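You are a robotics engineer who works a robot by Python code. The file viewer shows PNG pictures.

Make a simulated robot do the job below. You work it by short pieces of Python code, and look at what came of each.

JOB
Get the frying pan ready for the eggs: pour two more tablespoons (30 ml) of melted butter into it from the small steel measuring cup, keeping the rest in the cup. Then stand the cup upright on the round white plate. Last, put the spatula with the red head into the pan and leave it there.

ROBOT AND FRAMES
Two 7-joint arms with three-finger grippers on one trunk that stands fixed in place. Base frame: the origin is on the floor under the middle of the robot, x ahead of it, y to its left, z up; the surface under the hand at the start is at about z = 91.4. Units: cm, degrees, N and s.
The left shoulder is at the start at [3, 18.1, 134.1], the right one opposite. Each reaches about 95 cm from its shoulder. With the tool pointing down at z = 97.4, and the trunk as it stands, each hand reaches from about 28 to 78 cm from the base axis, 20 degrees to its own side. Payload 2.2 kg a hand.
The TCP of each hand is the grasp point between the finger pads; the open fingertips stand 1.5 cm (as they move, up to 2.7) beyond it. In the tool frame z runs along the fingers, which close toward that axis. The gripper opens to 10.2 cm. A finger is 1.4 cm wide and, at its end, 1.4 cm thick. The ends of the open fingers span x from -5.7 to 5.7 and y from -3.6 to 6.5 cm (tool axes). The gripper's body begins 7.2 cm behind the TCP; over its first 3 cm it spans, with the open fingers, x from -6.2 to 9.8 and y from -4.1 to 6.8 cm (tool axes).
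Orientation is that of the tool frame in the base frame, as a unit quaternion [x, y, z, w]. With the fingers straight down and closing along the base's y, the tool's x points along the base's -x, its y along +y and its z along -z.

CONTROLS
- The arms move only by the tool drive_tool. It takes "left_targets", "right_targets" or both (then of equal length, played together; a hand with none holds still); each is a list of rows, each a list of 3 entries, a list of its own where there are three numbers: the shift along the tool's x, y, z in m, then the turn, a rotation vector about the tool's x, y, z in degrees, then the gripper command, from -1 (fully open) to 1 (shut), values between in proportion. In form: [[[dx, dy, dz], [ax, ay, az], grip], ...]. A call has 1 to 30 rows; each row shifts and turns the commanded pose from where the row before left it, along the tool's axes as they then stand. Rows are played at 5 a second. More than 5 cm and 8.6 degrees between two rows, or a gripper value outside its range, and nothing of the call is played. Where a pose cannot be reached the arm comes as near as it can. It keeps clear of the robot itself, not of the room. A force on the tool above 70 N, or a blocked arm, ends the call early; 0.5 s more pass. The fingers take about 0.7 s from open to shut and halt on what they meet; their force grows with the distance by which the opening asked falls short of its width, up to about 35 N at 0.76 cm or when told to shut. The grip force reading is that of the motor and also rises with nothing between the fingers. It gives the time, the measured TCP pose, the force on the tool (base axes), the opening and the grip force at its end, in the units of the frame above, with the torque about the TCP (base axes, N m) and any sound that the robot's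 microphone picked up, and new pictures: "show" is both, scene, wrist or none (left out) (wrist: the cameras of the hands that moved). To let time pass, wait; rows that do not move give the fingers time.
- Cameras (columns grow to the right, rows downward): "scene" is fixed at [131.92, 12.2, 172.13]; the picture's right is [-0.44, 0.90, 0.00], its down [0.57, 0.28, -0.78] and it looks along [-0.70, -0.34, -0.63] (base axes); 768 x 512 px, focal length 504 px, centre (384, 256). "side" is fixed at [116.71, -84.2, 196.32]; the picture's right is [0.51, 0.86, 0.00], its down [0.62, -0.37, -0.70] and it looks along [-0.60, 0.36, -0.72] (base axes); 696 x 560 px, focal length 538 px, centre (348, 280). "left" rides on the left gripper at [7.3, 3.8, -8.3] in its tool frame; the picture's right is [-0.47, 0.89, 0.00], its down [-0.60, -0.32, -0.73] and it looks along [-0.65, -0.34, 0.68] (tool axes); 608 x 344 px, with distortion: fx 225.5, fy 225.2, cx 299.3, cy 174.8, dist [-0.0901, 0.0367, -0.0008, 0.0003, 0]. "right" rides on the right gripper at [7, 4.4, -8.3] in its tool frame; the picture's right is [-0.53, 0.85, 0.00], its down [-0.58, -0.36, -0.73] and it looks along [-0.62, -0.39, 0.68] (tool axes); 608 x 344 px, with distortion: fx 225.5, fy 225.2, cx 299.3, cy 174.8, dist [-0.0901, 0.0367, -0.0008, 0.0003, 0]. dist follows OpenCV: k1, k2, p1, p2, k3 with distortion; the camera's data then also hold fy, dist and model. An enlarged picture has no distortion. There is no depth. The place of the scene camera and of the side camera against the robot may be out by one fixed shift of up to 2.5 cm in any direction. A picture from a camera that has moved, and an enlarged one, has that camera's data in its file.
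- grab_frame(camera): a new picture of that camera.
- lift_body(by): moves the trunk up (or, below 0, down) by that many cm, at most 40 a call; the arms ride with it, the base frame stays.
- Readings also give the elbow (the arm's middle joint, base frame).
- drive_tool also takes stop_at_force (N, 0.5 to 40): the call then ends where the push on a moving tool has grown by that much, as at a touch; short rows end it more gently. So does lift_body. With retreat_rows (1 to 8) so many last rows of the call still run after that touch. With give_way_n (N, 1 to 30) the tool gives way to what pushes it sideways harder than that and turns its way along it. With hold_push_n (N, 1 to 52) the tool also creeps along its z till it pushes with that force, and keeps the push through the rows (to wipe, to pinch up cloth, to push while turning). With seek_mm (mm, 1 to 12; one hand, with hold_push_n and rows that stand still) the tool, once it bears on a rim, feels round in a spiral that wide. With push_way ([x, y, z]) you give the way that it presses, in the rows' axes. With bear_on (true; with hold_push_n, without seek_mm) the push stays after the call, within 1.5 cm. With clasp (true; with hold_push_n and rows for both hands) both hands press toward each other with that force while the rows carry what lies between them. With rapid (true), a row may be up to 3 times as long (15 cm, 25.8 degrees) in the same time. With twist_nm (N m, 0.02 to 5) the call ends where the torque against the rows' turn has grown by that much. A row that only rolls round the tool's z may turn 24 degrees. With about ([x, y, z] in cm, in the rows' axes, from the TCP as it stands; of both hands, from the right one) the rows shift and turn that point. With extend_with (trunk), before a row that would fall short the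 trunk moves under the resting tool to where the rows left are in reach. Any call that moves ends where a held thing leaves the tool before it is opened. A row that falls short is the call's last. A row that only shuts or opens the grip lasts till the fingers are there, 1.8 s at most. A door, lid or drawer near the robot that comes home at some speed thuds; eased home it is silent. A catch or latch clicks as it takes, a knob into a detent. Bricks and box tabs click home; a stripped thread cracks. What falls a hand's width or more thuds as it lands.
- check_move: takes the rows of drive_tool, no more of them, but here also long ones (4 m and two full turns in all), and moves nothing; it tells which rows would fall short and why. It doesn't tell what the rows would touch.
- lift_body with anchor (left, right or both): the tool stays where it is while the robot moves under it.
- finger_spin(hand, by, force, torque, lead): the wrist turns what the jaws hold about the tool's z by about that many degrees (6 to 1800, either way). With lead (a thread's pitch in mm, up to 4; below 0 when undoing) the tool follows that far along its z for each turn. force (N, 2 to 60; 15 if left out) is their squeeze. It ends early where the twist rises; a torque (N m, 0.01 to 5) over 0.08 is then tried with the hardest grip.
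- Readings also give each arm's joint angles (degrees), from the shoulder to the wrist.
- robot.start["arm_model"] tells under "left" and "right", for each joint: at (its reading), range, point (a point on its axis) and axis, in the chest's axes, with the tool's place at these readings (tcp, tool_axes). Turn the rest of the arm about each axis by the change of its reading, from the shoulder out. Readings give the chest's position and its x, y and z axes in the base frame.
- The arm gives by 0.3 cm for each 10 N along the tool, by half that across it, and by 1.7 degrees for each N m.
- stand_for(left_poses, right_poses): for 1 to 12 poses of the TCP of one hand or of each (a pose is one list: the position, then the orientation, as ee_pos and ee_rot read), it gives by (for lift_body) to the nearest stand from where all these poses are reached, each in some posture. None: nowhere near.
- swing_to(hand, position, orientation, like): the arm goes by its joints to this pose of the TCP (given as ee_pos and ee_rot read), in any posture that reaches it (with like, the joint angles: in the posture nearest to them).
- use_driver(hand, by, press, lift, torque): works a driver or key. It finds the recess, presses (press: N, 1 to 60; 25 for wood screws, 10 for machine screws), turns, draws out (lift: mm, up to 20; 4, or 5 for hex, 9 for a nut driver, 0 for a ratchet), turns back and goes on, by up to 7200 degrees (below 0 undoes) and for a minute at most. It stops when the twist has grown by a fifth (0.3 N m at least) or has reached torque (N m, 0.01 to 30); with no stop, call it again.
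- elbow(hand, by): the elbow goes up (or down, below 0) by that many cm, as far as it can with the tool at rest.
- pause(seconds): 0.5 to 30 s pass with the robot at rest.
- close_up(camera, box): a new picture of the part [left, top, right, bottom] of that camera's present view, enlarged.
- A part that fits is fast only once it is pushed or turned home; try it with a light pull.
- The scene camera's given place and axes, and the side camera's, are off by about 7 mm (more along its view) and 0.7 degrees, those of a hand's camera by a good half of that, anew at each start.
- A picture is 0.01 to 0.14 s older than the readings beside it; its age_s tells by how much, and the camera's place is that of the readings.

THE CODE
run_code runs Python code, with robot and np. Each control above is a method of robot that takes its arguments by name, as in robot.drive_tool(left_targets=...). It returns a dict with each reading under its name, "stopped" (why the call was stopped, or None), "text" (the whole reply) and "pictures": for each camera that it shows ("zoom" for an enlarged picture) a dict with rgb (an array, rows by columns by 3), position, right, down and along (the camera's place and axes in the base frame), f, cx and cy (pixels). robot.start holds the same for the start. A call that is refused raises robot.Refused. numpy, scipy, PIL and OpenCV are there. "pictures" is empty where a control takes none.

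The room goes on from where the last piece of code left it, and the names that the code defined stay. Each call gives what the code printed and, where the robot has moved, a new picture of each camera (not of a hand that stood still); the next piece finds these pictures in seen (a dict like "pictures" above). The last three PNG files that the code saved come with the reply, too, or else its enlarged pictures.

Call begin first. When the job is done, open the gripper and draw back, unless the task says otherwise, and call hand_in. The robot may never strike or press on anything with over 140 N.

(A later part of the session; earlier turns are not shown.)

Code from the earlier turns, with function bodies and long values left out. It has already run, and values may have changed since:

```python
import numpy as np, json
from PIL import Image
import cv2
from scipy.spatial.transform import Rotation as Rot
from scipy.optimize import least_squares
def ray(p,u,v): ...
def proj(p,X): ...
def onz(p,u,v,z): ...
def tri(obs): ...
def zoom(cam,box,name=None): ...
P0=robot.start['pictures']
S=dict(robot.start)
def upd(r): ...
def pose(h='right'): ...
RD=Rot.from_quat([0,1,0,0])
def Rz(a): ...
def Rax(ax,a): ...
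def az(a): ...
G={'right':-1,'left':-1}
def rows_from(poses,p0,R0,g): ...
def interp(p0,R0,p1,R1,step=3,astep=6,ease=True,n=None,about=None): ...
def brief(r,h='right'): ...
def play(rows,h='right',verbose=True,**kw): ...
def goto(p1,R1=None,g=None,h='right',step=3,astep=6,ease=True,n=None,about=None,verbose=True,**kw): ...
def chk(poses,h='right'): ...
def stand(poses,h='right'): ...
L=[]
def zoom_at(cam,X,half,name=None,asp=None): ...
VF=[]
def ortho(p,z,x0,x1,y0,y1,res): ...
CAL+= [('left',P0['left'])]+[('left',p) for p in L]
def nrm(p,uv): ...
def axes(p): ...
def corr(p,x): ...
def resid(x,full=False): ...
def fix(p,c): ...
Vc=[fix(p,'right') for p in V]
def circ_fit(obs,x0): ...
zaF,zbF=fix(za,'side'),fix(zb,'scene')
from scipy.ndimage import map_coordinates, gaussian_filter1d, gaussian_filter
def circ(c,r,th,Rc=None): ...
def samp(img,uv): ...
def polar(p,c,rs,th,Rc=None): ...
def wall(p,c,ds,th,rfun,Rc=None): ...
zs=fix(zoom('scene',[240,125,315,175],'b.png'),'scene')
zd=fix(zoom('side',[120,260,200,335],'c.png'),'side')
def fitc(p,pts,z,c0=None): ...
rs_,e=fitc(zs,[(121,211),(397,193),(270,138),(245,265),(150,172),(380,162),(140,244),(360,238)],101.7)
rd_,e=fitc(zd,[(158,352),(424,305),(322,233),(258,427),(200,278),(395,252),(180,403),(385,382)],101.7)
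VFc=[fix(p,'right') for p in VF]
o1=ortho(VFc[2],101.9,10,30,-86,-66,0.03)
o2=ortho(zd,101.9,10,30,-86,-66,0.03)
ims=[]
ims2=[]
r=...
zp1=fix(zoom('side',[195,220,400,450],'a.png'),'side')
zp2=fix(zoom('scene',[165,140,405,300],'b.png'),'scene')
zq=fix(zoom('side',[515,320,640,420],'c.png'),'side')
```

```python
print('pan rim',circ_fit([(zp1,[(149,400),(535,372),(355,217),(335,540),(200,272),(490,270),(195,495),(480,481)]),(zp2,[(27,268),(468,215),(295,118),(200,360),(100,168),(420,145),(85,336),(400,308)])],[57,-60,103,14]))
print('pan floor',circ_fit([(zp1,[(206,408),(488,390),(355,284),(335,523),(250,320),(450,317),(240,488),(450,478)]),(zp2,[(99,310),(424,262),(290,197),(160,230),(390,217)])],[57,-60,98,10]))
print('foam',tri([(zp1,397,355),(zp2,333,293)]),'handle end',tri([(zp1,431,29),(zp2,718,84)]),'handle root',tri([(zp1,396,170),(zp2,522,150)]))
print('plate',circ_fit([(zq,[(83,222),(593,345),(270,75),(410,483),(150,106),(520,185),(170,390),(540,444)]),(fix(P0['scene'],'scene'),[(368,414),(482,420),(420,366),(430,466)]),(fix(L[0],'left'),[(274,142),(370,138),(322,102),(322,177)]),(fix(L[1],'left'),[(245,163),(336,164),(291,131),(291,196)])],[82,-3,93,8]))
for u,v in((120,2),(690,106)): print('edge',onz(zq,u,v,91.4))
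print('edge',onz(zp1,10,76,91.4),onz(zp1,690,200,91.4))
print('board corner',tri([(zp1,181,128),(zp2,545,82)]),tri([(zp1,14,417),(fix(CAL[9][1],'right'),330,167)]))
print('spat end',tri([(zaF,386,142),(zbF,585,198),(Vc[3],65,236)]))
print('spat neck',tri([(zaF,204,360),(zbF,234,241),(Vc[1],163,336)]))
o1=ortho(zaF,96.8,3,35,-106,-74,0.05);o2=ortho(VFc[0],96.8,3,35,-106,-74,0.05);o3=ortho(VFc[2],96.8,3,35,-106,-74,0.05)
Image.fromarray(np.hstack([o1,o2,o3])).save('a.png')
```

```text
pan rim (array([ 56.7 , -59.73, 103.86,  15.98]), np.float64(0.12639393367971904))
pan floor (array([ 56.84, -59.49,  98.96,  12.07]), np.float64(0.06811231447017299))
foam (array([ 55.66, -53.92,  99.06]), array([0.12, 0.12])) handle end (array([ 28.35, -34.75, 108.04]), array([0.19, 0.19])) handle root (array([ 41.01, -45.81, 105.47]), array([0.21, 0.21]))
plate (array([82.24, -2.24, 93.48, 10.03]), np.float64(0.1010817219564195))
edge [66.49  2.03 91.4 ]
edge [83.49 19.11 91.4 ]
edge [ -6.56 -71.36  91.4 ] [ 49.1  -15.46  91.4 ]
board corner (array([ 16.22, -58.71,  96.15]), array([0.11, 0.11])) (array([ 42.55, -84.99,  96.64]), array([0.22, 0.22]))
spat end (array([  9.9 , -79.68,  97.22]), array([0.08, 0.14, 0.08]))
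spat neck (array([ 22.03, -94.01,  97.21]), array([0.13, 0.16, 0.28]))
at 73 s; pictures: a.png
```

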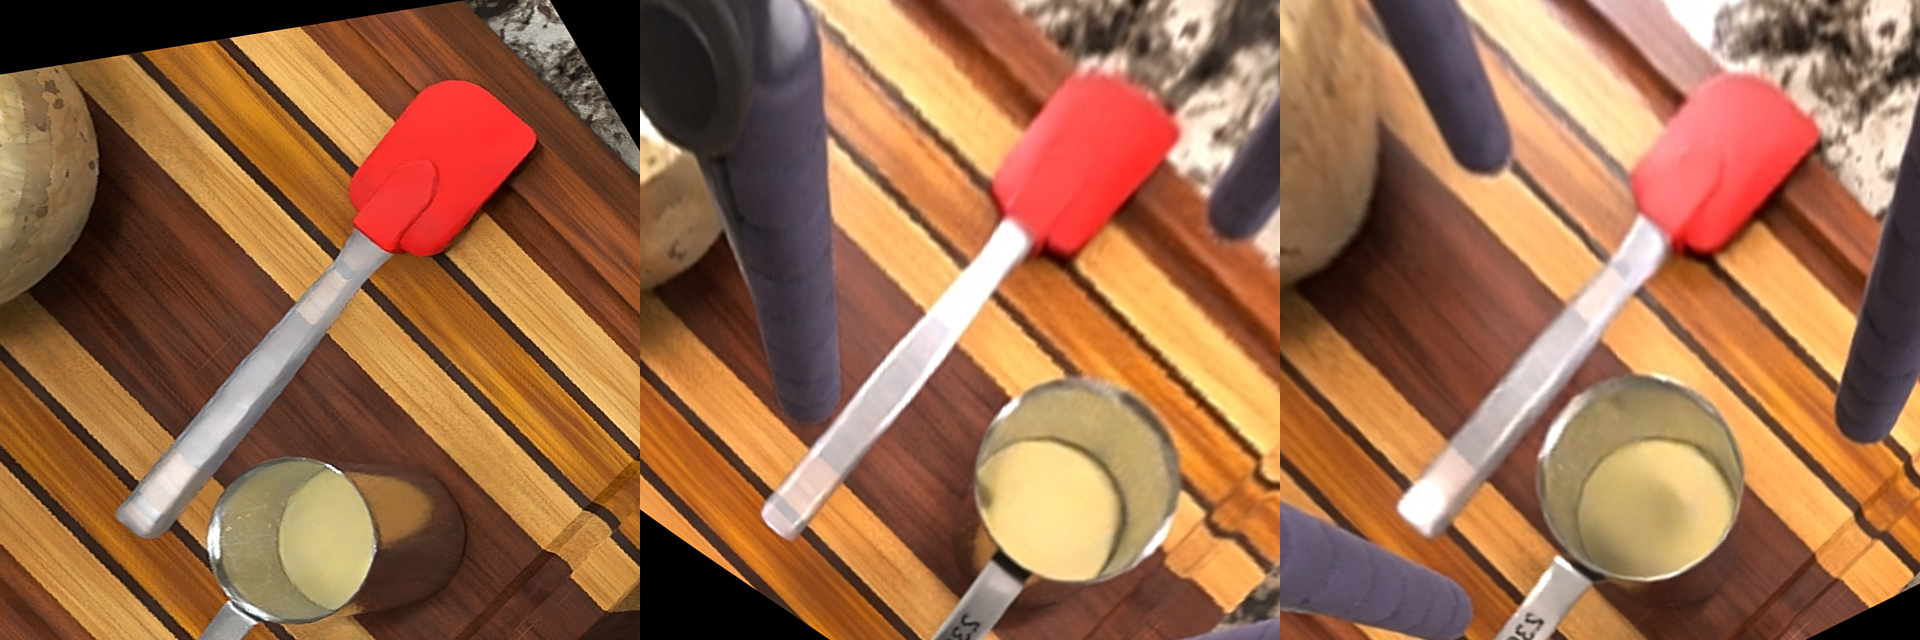

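```python
CUP=np.array([22.38,-79.12,101.65]); PAN=np.array([56.8,-59.6,99.0]); PLATE=np.array([82.24,-2.24,92.0])
RG=Rz(-22.8)*RD
goto([22.38,-79.12,112],RG,step=3)
goto([22.38,-79.12,105.5],RG,step=2)
r=upd(robot.pause(seconds=1));brief(r)
goto([22.38,-79.12,105.5],RG,step=2)
r=upd(robot.pause(seconds=1));brief(r)
def rimfit(p,c,r0,Rc=None,span=.3,its=3):
    # outer rim edge in the plane through c (normal Rc z); returns centre, radius
    Rc=Rot.identity() if Rc is None else Rc
    th=np.radians(np.arange(0,360,0.5));c=np.array(c,float)
    for it in range(its):
        rs=r0+np.arange(-span,span,.01); im=polar(p,c,rs,th,Rc)
        sat=(im[...,0]-im[...,2])/(im[...,0]+im[...,2]+20)
        g=gaussian_filter(sat,(2,2),order=(1,0),mode='nearest'); k=g.argmax(0)
        P=np.c_[np.cos(th),np.sin(th)]*rs[k][:,None]
        s=least_squares(lambda x:np.hypot(*(P-x[:2]).T)-x[2],[0,0,r0],loss='cauchy',f_scale=.02); c=c+Rc.apply([*s.x[:2],0]);r0=s.x[2]
    return c,r0,np.median(abs(s.fun))
z=fix(zoom_at('right',CUP,75,'a.png'),'right')
print(rimfit(z,CUP,3.98,span=.4))
```

```text
t 75.8 stop None pos [22.48, -79.25, 112.05] rot [0.197, 0.98, 0.0, 0.0] F [0.6, -1.0, 0.2] T [0.0, -0.03, 0.01] w 9.97 gf 0.2
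t 77.2 stop None pos [22.28, -79.18, 105.55] rot [0.198, 0.98, -0.001, -0.001] F [-0.1, -0.4, -0.4] T [0.01, -0.01, 0.0] w 9.97 gf 0.1
t 78.6 stop None pos [22.31, -79.18, 105.55] rot [0.196, 0.981, -0.001, 0.001] F [-0.3, -0.2, -0.7] T [0.02, 0.01, -0.01] w 9.97 gf 0.0
t 79.5 stop None pos [22.47, -79.03, 105.49] rot [0.201, 0.98, 0.0, 0.0] F [0.0, 0.5, 0.1] T [0.04, 0.01, 0.02] w 9.97 gf 0.0
t 80.5 stop None pos [22.32, -79.16, 105.54] rot [0.201, 0.98, 0.0, 0.0] F [-0.6, -0.1, -1.0] T [0.0, 0.01, -0.03] w 9.97 gf 0.0
(array([ 22.44, -78.97, 101.65]), np.float64(3.919334111876142), np.float64(0.23748060950308214))
at 81 s; pictures: scene, right, side, a.png
```

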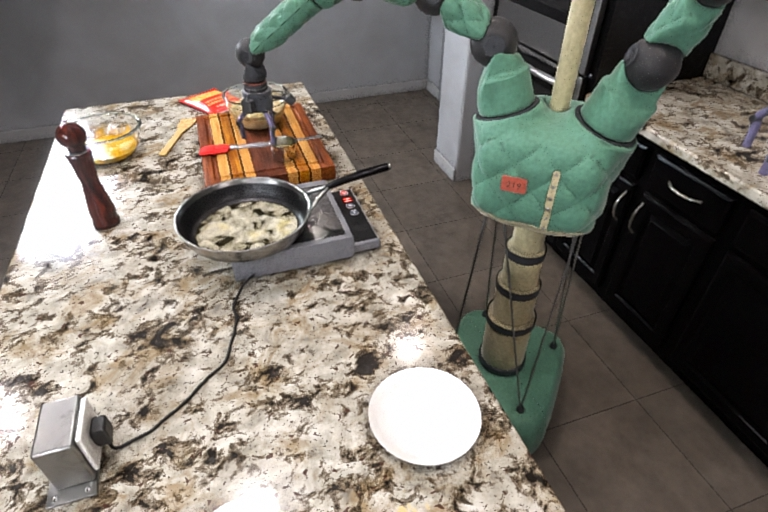

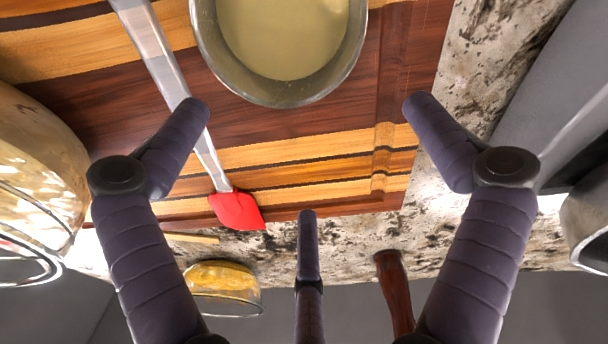

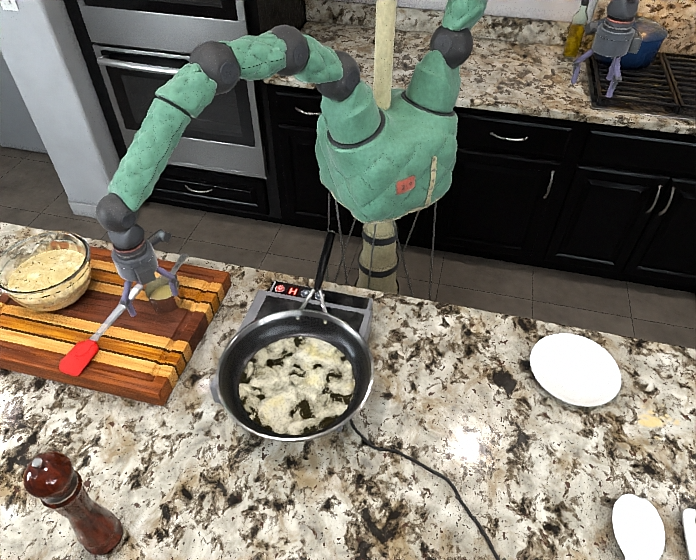

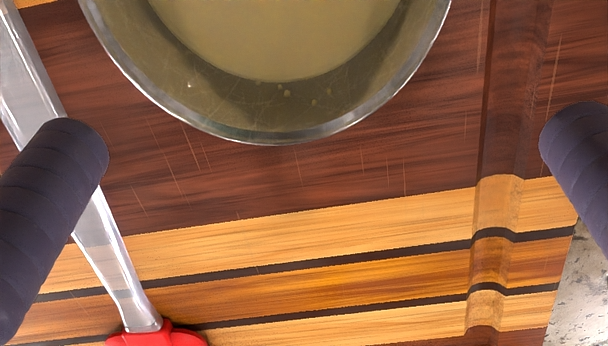

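```python
zs2=fix(zoom('scene',[215,85,345,185],'a.png'),'scene'); zd2=fix(zoom('side',[90,230,220,345],'b.png'),'side')
p=robot.grab_frame(camera='right')['pictures']['right']; 
print(proj(fix(p,'right'),CUP))
print(S['text'])
```

```text
[[302.81 126.04]]
t: 80.5
left_ee_pos: [36.05, 39.78, 131.91]
left_ee_rot: [-0.089, 0.996, 0.001, 0.001]
left_contact_force: [-0.6, 0.8, 0.9]
left_mean force: [-0.02, -0.03, -0.25]
left_torque: [0.01, -0.02, 0.02]
left_grip_width: 10.0
left_grip_force: 0.0
left_joint angles: [22.1, 0.8, -6.3, 119.7, -21.6, 59.7, -1.9]
left_elbow: [5.45, 31.75, 169.3]
right_ee_pos: [22.32, -79.16, 105.54]
right_ee_rot: [0.201, 0.98, 0.0, 0.0]
right_contact_force: [-0.6, -0.1, -1.0]
right_mean force: [0.23, 0.02, -0.16]
right_torque: [0.0, 0.01, -0.03]
right_grip_width: 9.97
right_grip_force: 0.0
right_joint angles: [72.0, 36.0, 16.2, 57.2, -7.8, 51.6, -44.9]
right_elbow: [11.68, -51.31, 147.01]
trunk travel left (down, up): [-42.5, 11.5]
chest position: [0.12, -0.16, 133.94]
chest axes: [[1.0, 0.0, -0.0017], [0.0, 1.0, 0.0013], [0.0017, -0.0013, 1.0]]
at 81 s; pictures: a.png, b.png
```

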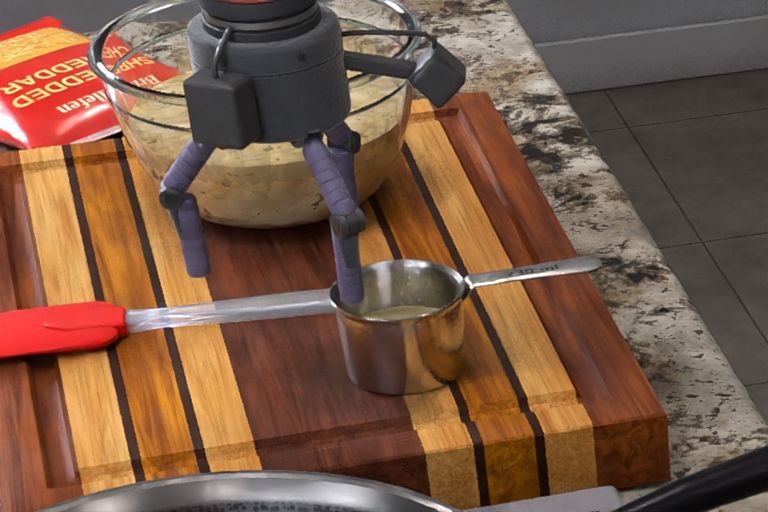

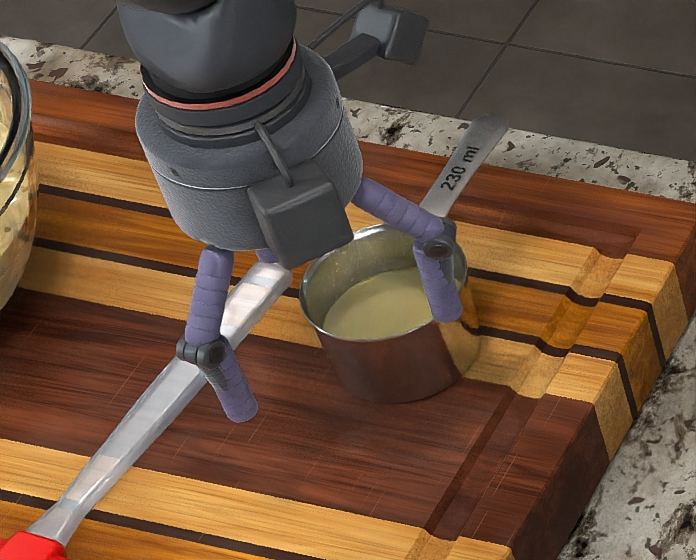

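```python
s1,e=fitc(zs2,[(330,298),(468,287),(402,259),(395,323)],101.65);print(s1,e)
s2,e=fitc(zd2,[(299,292),(468,265),(390,223),(368,341),(325,252),(425,325)],101.65);print(s2,e)
print('tip',tri([(zs2,602,263),(zd2,500,116)]))
c=np.r_[s2[:2],101.65]
goto([22.38,-79.12,111],RG,step=2)
p=c+az(127)*3.5;p[2]=110.5
goto(p,RG,step=2)
r=upd(robot.pause(seconds=2))
z=fix(zoom_at('right',c,62,'a.png'),'right'); print(rimfit(z,c,3.98,span=.4))
r=upd(robot.pause(seconds=3))
z=fix(zoom_at('right',c,62),'right'); print(rimfit(z,c,3.98,span=.4))
zs2=fix(zoom('scene',[240,115,345,185],'b.png'),'scene'); zd2=fix(zoom('side',[110,240,220,335],'c.png'),'side')
```

```text
[ 18.68 -75.21   4.14] 0.09077176119444985
[ 18.63 -75.57   3.97] 0.07414411024636047
tip (array([  9.64, -66.73, 101.26]), array([0.05, 0.05]))
t 82.0 stop None pos [22.31, -79.04, 110.9] rot [0.197, 0.98, -0.002, 0.0] F [0.2, 0.3, 0.4] T [-0.03, -0.01, -0.01] w 9.97 gf 0.0
t 83.9 stop None pos [16.72, -72.73, 110.41] rot [0.197, 0.98, -0.001, 0.0] F [0.3, 0.3, -0.1] T [0.0, -0.01, 0.0] w 9.97 gf 0.1
(array([ 18.35, -75.54, 101.65]), np.float64(3.9788248258999577), np.float64(0.009591894084062691))
(array([ 18.35, -75.53, 101.65]), np.float64(3.980793380545273), np.float64(0.009895841698287056))
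at 89 s; pictures: scene, right, side, a.png, b.png, c.png
```

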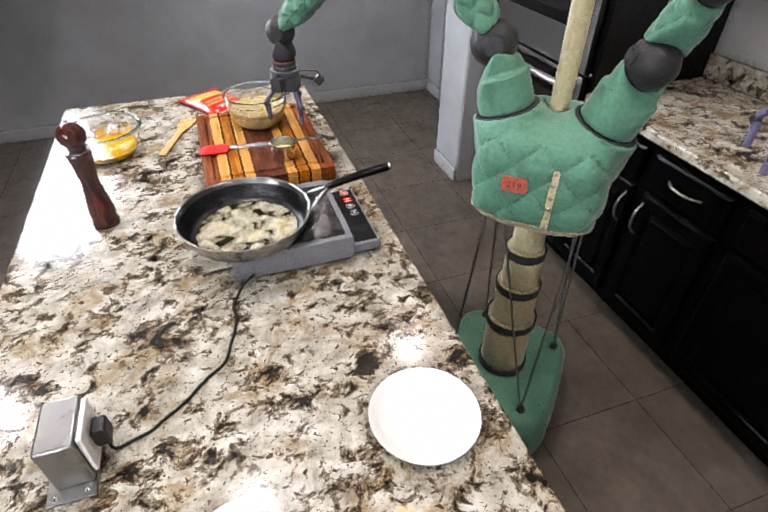

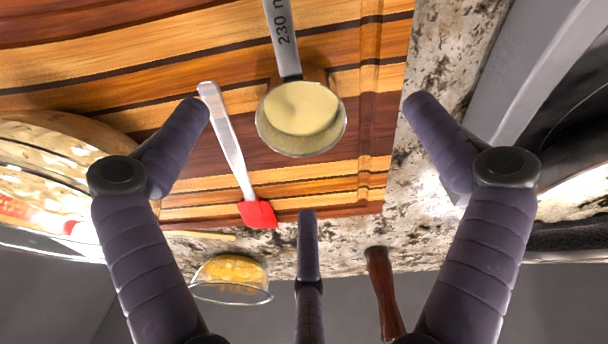

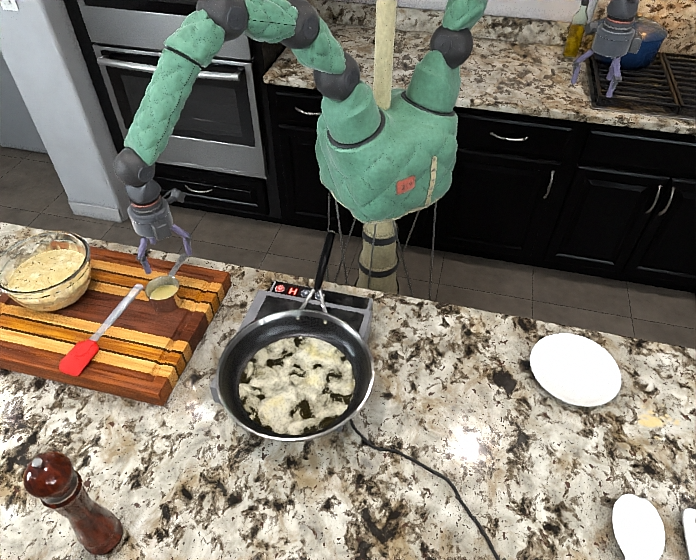

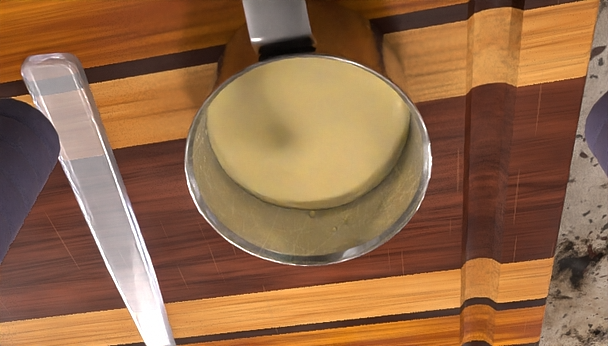

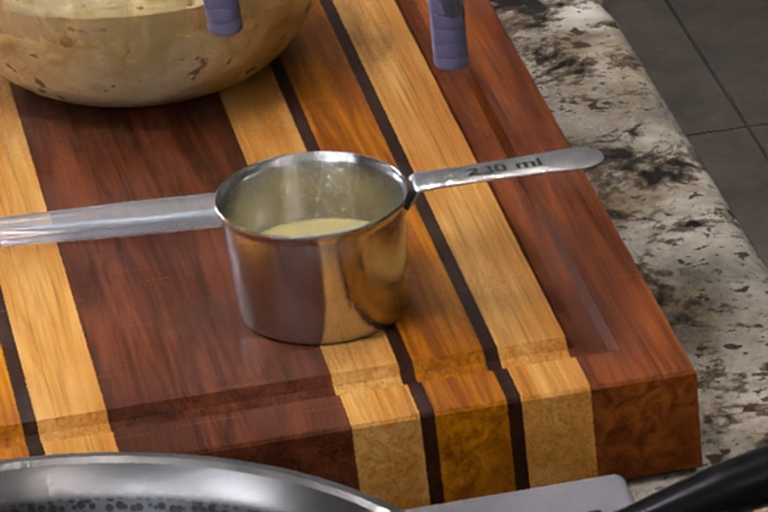

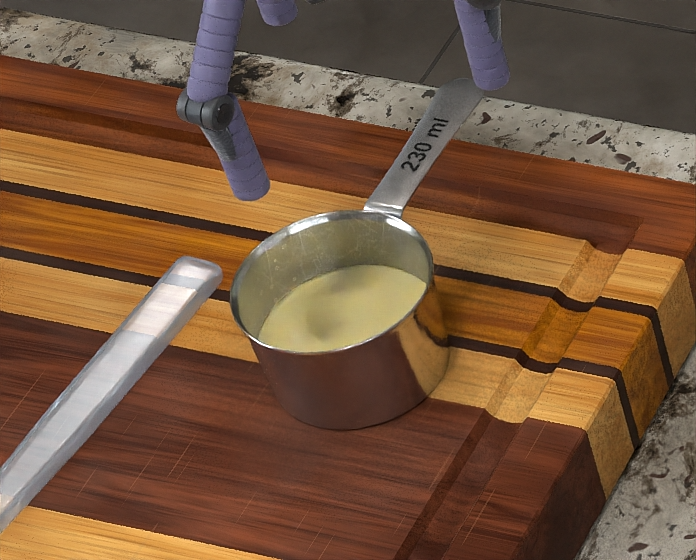

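```python
CUP=np.array([18.42,-75.55,101.65]); RG=Rz(-15)*RD
goto([CUP[0],CUP[1],105.5],RG,step=2)
r=upd(robot.pause(seconds=1.5));brief(r)
z=fix(zoom_at('right',CUP,75,'a.png'),'right')
c,r0,e=rimfit(z,CUP,3.98,span=.4);print(c,r0,e)
if e<0.04 and np.linalg.norm(c[:2]-CUP[:2])<0.4:
    goto([CUP[0],CUP[1],100.5],RG,step=1,stop_at_force=4)
    r=upd(robot.pause(seconds=1));brief(r)
    z=fix(zoom_at('right',CUP,100,'b.png'),'right')
    print(rimfit(z,CUP,3.98,span=.3))
```

```text
t 90.4 stop None pos [18.38, -75.48, 105.7] rot [0.133, 0.991, 0.002, 0.001] F [-0.3, -0.3, 0.2] T [0.03, 0.02, 0.01] w 9.97 gf 0.1
t 91.9 stop None pos [18.39, -75.5, 105.65] rot [0.133, 0.991, 0.001, 0.002] F [-0.4, -0.7, -0.9] T [-0.01, 0.01, 0.01] w 9.97 gf 0.1
[ 18.41 -75.48 101.65] 3.9722709111307033 0.009904711957132495
t 94.6 stop None pos [18.28, -75.62, 100.55] rot [0.127, 0.992, 0.002, 0.0] F [0.1, -0.6, -0.4] T [-0.01, -0.01, 0.0] w 9.97 gf 0.0
t 95.6 stop None pos [18.28, -75.62, 100.54] rot [0.127, 0.992, 0.002, 0.0] F [0.8, -0.1, 0.6] T [0.0, 0.0, 0.01] w 9.97 gf 0.1
(array([ 18.47, -75.52, 101.65]), np.float64(3.9913159573948387), np.float64(0.010635752556642952))
at 96 s; pictures: scene, right, side, a.png, b.png
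```

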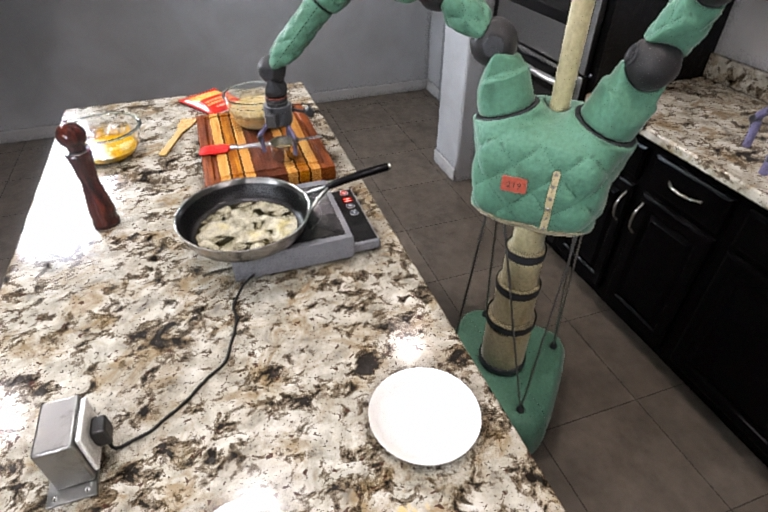

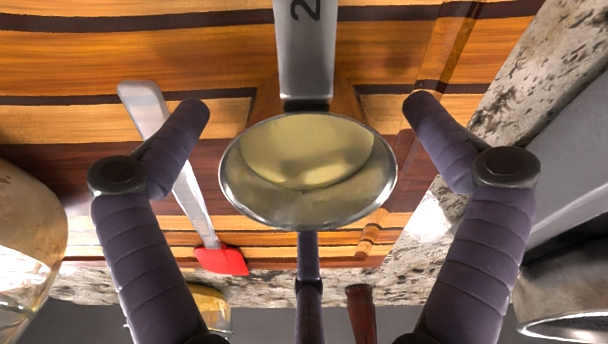

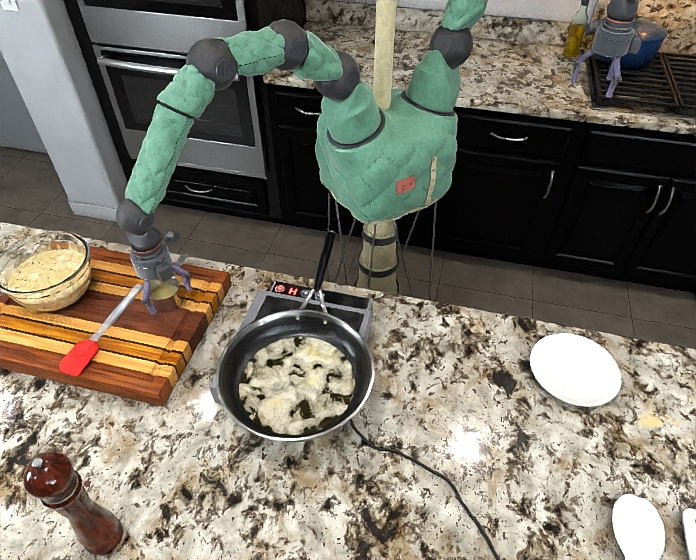

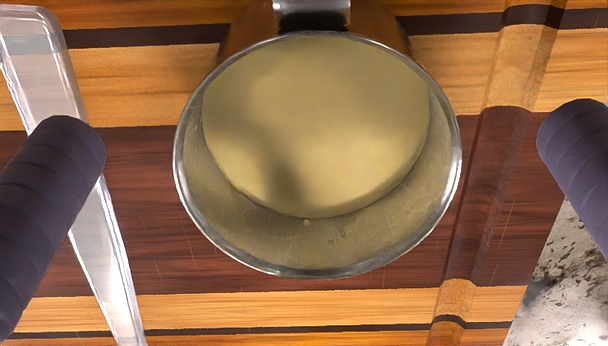

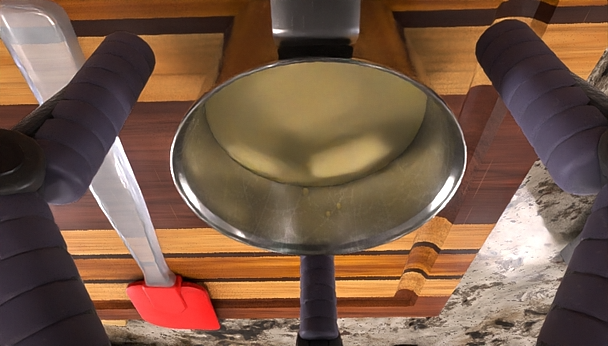

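```python
goto([18.45,-75.52,100.5],RG,n=2)
zpre=z
gs=[-0.85,-0.75,-0.68,-0.6,-0.53,-0.45,-0.38,-0.3,-0.3,-0.3]
r=play([[[0,0,0],[0,0,0],g] for g in gs]);G['right']=-0.3
r=upd(robot.pause(seconds=1));brief(r)
z=fix(zoom('right',[200,90,420,250],'a.png'),'right');print(rimfit(z,CUP,3.98,span=.3))
p,R=pose()
goto(p+[0,0,3],R,step=.6)
r=upd(robot.pause(seconds=5));brief(r);print(r['right_mean force'])
z=fix(zoom('right',[200,90,420,250],'b.png'),'right');print(rimfit(z,CUP+pose()[0]-p,3.98,span=.3))
zoom('scene',[240,105,345,175],'c.png');
```

```text
t 96.4 stop None pos [18.62, -75.44, 100.51] rot [0.132, 0.991, 0.0, -0.004] F [-0.2, 0.7, -0.7] T [0.01, 0.0, -0.01] w 9.97 gf 0.1
t 99.6 stop None pos [18.64, -75.47, 100.5] rot [0.132, 0.991, -0.001, -0.001] F [0.2, -1.0, -1.0] T [0.03, -0.01, 0.02] w 7.45 gf 34.1
t 100.6 stop None pos [18.58, -75.44, 100.5] rot [0.132, 0.991, 0.0, -0.002] F [-0.2, 0.2, -0.1] T [-0.02, -0.06, 0.03] w 7.45 gf 34.4
(array([ 18.51, -75.44, 101.65]), np.float64(3.9589642697005956), np.float64(0.010291568618300273))
t 102.5 stop None pos [18.41, -75.46, 103.33] rot [0.132, 0.991, 0.0, -0.002] F [-0.4, -1.0, -0.8] T [-0.02, 0.0, 0.05] w 7.45 gf 34.9
t 107.5 stop None pos [18.4, -75.47, 103.34] rot [0.132, 0.991, 0.0, -0.002] F [-0.5, -0.2, -1.0] T [-0.06, 0.01, -0.01] w 7.45 gf 34.0
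[-0.1, -0.04, -1.48]
(array([ 18.59, -75.38, 104.49]), np.float64(3.955166038576317), np.float64(0.019610091823886844))
at 108 s; pictures: scene, right, side, a.png, b.png, c.png
```

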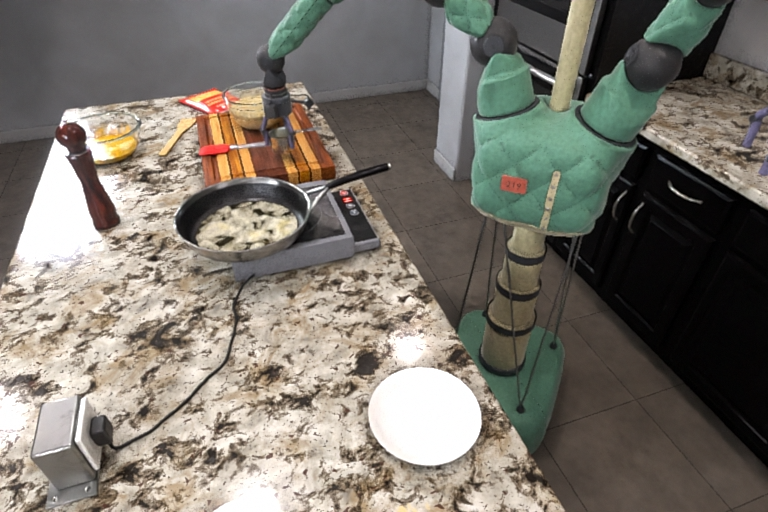

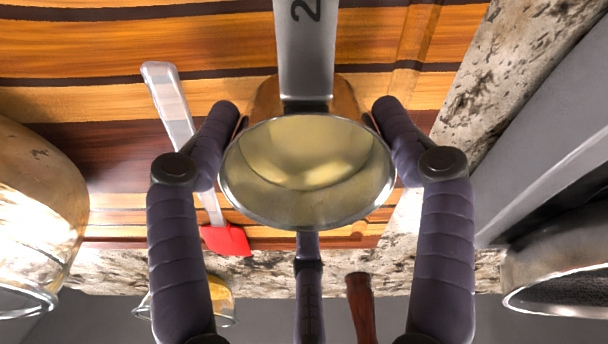

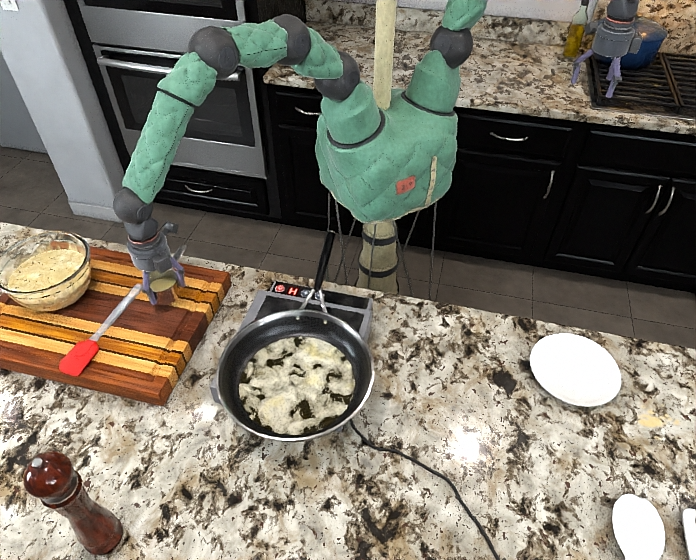

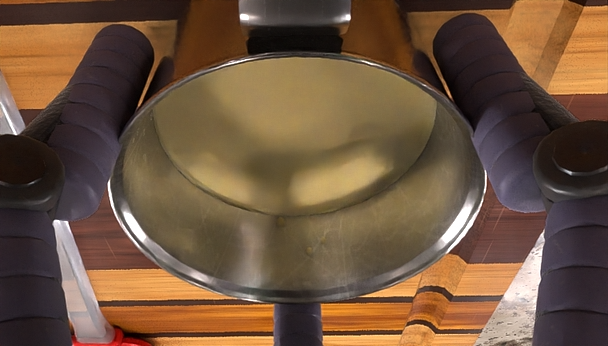

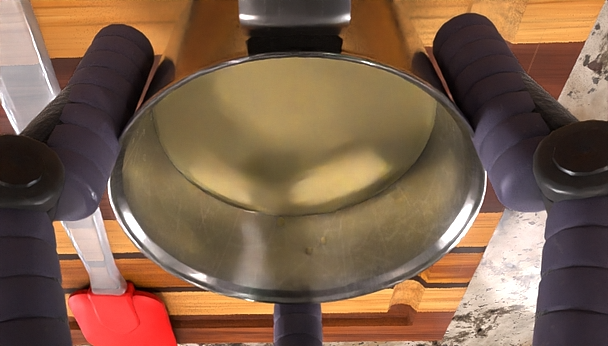

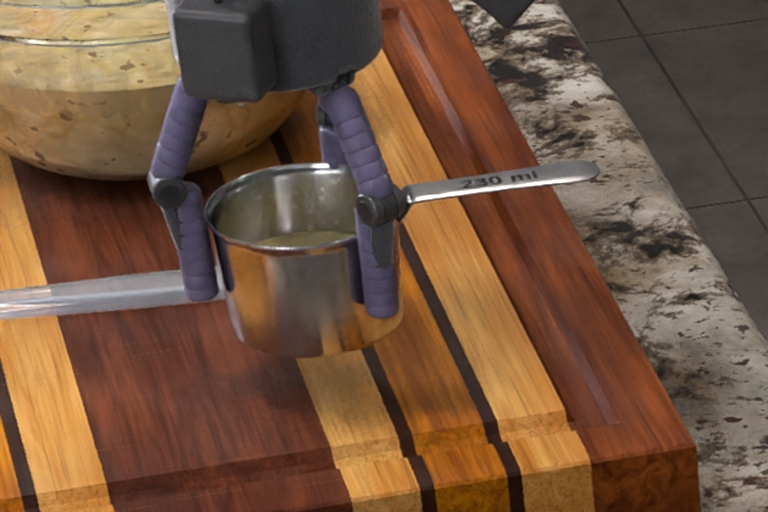

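```python
RIM_T=np.array([0,0,-1.15]); PD_T=np.array([np.cos(np.radians(150)),np.sin(np.radians(150)),0]); LIP_T=RIM_T+3.95*PD_T
YAW=60; RU=Rz(YAW)*RD; PDIR=RU.apply(PD_T); print(PDIR)
def pour_pose(tilt,lipxy=(55.0,-55.5),lipz=None):
    if lipz is None: lipz=np.interp(tilt,[0,35,60],[109.5,106.3,105.8])
    R=Rax(np.cross([0,0,1],PDIR),tilt)*RU
    return np.array([*lipxy,lipz])-R.apply(LIP_T),R
p,R=pose()
print([pour_pose(t)[0] for t in (0,30,55)], pour_pose(55)[1].apply([0,0,1]))
p0,_=pour_pose(0)
r=chk([([p[0],p[1],114],R),([p0[0],p0[1],114],RU)]+[pour_pose(t) for t in (0,15,30,45,60)])
```

```text
[0. 1. 0.]
[array([ 55.  , -59.45, 108.35]), array([ 55.  , -59.5 , 107.74]), array([ 55.  , -58.71, 108.48])] [-0.   -0.82 -0.57]
every row is in reach
at 108 s; pictures: scene, side
```

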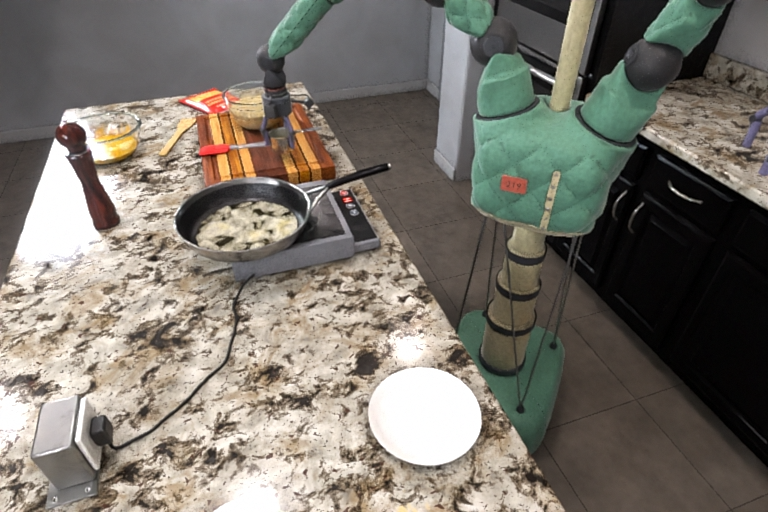

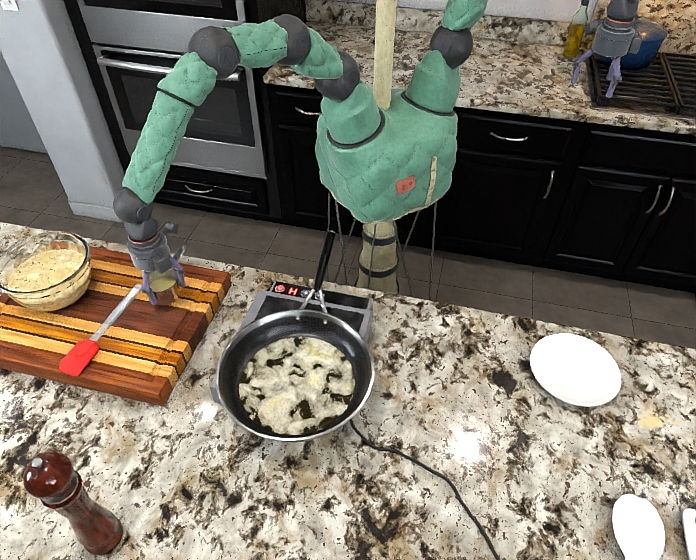

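```python
p,R=pose()
goto([p[0],p[1],113.5],R,step=1.5)
goto([p0[0],p0[1],113.5],RU,n=30)
goto(p0,RU,step=1.2)
r=upd(robot.pause(seconds=3))
W=[]
def weigh(n=1):
    f=[upd(robot.pause(seconds=30))['right_mean force'] for _ in range(n)];print('mean force',f);return -np.mean([a[2] for a in f])
def measure(name='a.png',dr=(2.3,4.6),show=True):
    z=fix(zoom('right',[200,90,420,250]),'right');p,R=pose()
    Rc=R*RD.inv()
    c,r0,e=rimfit(z,p+R.apply(RIM_T),3.96,Rc,span=.2)
    ct=R.inv().apply(c-p)
    a0=np.degrees(np.arctan2(*Rc.inv().apply(c-z['position'])[1::-1]))
    t=np.radians(a0+np.arange(-70,70,.5)); ds=np.arange(0,5.2,.01)
    rf=lambda d:3.76-0.055*d
    im=wall(z,c,ds,t,rf,Rc)
    g=gaussian_filter(im.mean(2),(3,4),order=(2,0))
    i0,i1=int(dr[0]*100),int(dr[1]*100)
    k=g[i0:i1].argmax(0)+i0
    up=Rc.apply([0,0,1.])
    P=np.array([circ(c-ds[kk]*up,rf(ds[kk]),np.array([tt]),Rc)[0] for kk,tt in zip(k,t)])
    dep=(c[2]-P[:,2]); 
    print('rim in tool',ct,round(r0,3),round(e,3),'tilt',round(np.degrees(np.arccos(up[2])),2),'depth',np.median(dep).round(3),[float(np.median(a).round(2)) for a in np.array_split(dep,7)])
    vis=im.copy();vis[k[::6],np.arange(len(t))[::6]]=[255,0,0]
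    if name: Image.fromarray(np.hstack([cv2.resize(z['rgb'],(914,520)),cv2.resize(np.clip(vis*1.3,0,255).astype(np.uint8),(560,520),interpolation=cv2.INTER_NEAREST)])).save(name)
    return np.median(dep),z
W.append(weigh(2))
d0,z0=measure()
print(S['right_joint angles'])
```

```text
t 110.1 stop None pos [18.61, -75.46, 113.46] rot [0.132, 0.991, 0.0, -0.002] F [0.9, -0.3, -1.4] T [-0.01, 0.0, -0.01] w 7.45 gf 33.9
t 116.6 stop None pos [54.95, -59.36, 113.54] rot [-0.498, 0.867, 0.0, 0.002] F [-0.8, 0.3, -1.1] T [0.01, -0.04, -0.02] w 7.45 gf 34.7
t 118.4 stop None pos [55.13, -59.57, 108.28] rot [-0.502, 0.865, -0.001, -0.002] F [-0.3, 0.6, -1.5] T [0.02, -0.01, -0.02] w 7.45 gf 33.8
mean force [[-0.02, 0.0, -1.4], [-0.02, -0.04, -1.42]]
rim in tool [-0.05  0.01 -1.15] 4.054 0.038 tilt 0.26 depth 2.845 [2.86, 2.85, 2.87, 2.84, 2.84, 2.83, 2.81]
[37.5, 45.5, 13.0, 51.0, -18.6, 59.2, -89.7]
at 181 s; pictures: scene, right, side, a.png
```

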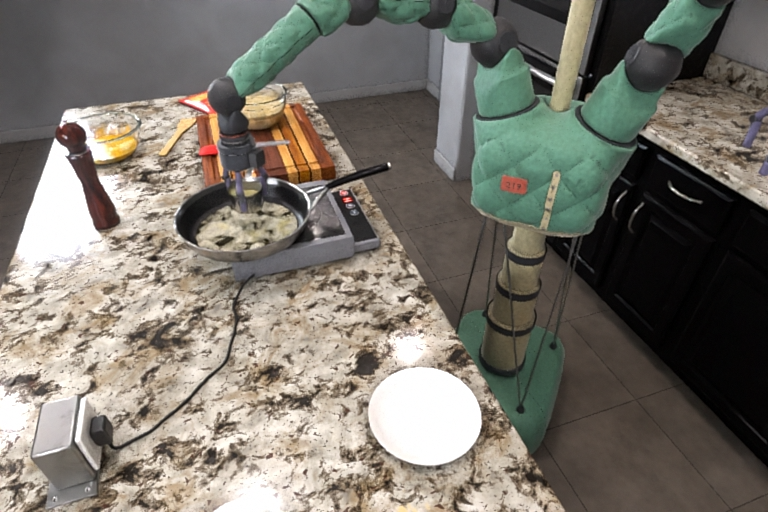

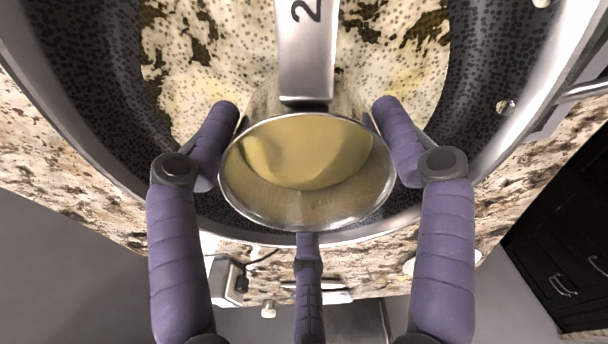

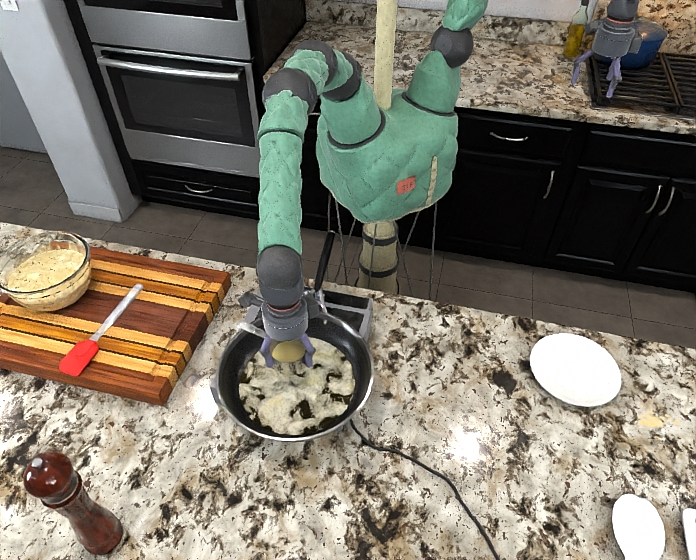

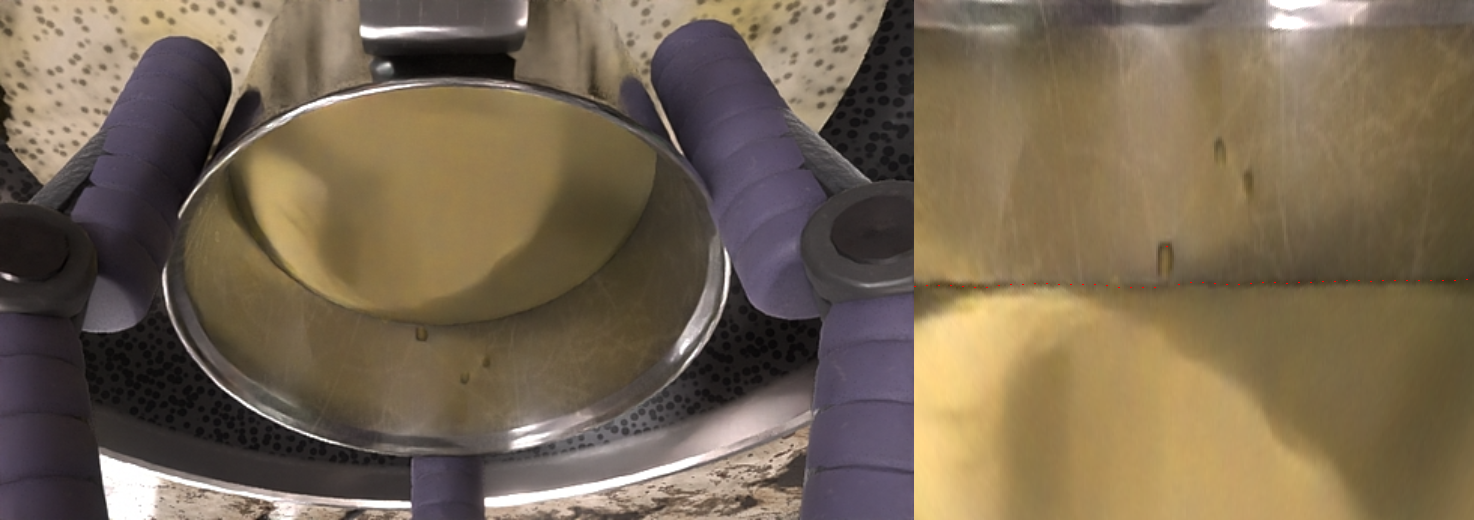

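```python
rf=lambda d:3.76-0.055*d
HD=5.45
def vol_level(d): 
    x=np.linspace(d,HD,300);return np.trapezoid(np.pi*rf(x)**2,x) if hasattr(np,'trapezoid') else np.trapz(np.pi*rf(x)**2,x)
def vol_tilt(t,head=0,rl=3.78):
    d=np.linspace(0,HD,600);r=rf(d);t=np.radians(t)
    x0=rl-(d*np.cos(t)+head)/np.sin(t)   # liquid where x>x0
    u=np.clip(x0/r,-1,1);A=r*r*(np.arccos(u)-u*np.sqrt(1-u*u));return A.mean()*HD
print(vol_level(0),vol_level(2.85),[ (t,round(vol_tilt(t),1),round(vol_tilt(t,.2),1)) for t in range(34,60,2)])
def analyse(z,p,R,name=None,dr=(2.3,4.6)):
    Rc=R*RD.inv(); c=p+R.apply([0.0,0,-1.15])
    a0=np.degrees(np.arctan2(*Rc.inv().apply(c-z['position'])[1::-1]))
    t=np.radians(a0+np.arange(-70,70,.5)); ds=np.arange(0,5.2,.01)
    im=wall(z,c,ds,t,rf,Rc)
    g=gaussian_filter(im.mean(2),(3,4),order=(2,0))
    i0,i1=int(dr[0]*100),int(dr[1]*100)
    k=g[i0:i1].argmax(0)+i0
    up=Rc.apply([0,0,1.])
    P=np.array([circ(c-ds[kk]*up,rf(ds[kk]),np.array([tt]),Rc)[0] for kk,tt in zip(k,t)])
    dep=(c[2]-P[:,2])
    print('tilt',round(np.degrees(np.arccos(up[2])),2),'depth',np.median(dep).round(3),[float(np.median(a).round(2)) for a in np.array_split(dep,7)],'vol',round(vol_level(np.median(dep)),1))
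    vis=im.copy();vis[k[::6],np.arange(len(t))[::6]]=[255,0,0]
    if name: Image.fromarray(np.hstack([cv2.resize(z['rgb'],(914,520)),cv2.resize(np.clip(vis*1.3,0,255).astype(np.uint8),(560,520),interpolation=cv2.INTER_NEAREST)])).save(name)
    return np.median(dep)
def measure(name='a.png',dr=(2.3,4.6)):
    z=fix(zoom('right',[200,90,420,250]),'right');p,R=pose();return analyse(z,p,R,name,dr),z
d0,z0=measure(None)
TILT=[0]
def tilt_now():
    p,R=pose();return np.degrees(np.arccos(-R.apply([0,0,1])[2]))
def tilt_rows(ts):
    p,R=pour_pose(TILT[0]);TILT[0]=ts[-1]
    return rows_from([pour_pose(t) for t in ts],p,R,G['right'])
def ramp(a,b,rate):
    n=max(2,int(np.ceil(1.5*abs(b-a)/rate)));s=np.arange(1,n+1)/n;return list(a+(b-a)*(3*s*s-2*s**3))
def tilt_to(t,rate=3):
    r=play(tilt_rows(ramp(TILT[0],t,rate)),verbose=False);p,R=pose();print('t',r['t'],'tilt',round(tilt_now(),2),'lip',p+R.apply(LIP_T),'w',r['right_grip_width'],r['stopped']);return r
def look3(name):
    p,R=pose();lip=p+R.apply(LIP_T)
    a=zoom('right',[200,90,420,250])['rgb'];b=zoom_at('scene',lip+[0,-2,0],36)['rgb'];c=zoom_at('side',lip+[0,-2,0],42)['rgb']
    im=np.hstack([cv2.resize(i,(int(i.shape[1]*420/i.shape[0]),420)) for i in (a,b,c)])
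    if name: Image.fromarray(im).save(name)
    return im
tilt_to(30);upd(robot.pause(seconds=1));look3('a.png')
tilt_to(36,1.5);upd(robot.pause(seconds=1.5));look3('b.png');print(S['right_joint angles'])
```

```text
223.27509955314954 101.89724883240584 [(34, np.float64(116.0), np.float64(126.0)), (36, np.float64(108.3), np.float64(118.4)), (38, np.float64(100.2), np.float64(110.5)), (40, np.float64(92.2), np.float64(102.3)), (42, np.float64(84.5), np.float64(94.4)), (44, np.float64(77.2), np.float64(86.8)), (46, np.float64(70.4), np.float64(79.6)), (48, np.float64(64.0), np.float64(72.8)), (50, np.float64(57.9), np.float64(66.5)), (52, np.float64(52.3), np.float64(60.5)), (54, np.float64(47.1), np.float64(54.9)), (56, np.float64(42.1), np.float64(49.6)), (58, np.float64(37.5), np.float64(44.7))]
tilt 0.26 depth 2.815 [2.88, 2.86, 2.85, 2.81, 2.81, 2.78, 2.75] vol 103.3
t 184.8 tilt 30.25 lip [ 55.07 -55.46 106.78] w 7.45 None
t 187.8 tilt 36.14 lip [ 55.06 -55.54 106.49] w 7.45 None
[29.0, 33.7, 32.1, 60.4, -73.7, 49.2, -39.1]
at 190 s; pictures: scene, right, side, a.png, b.png
```

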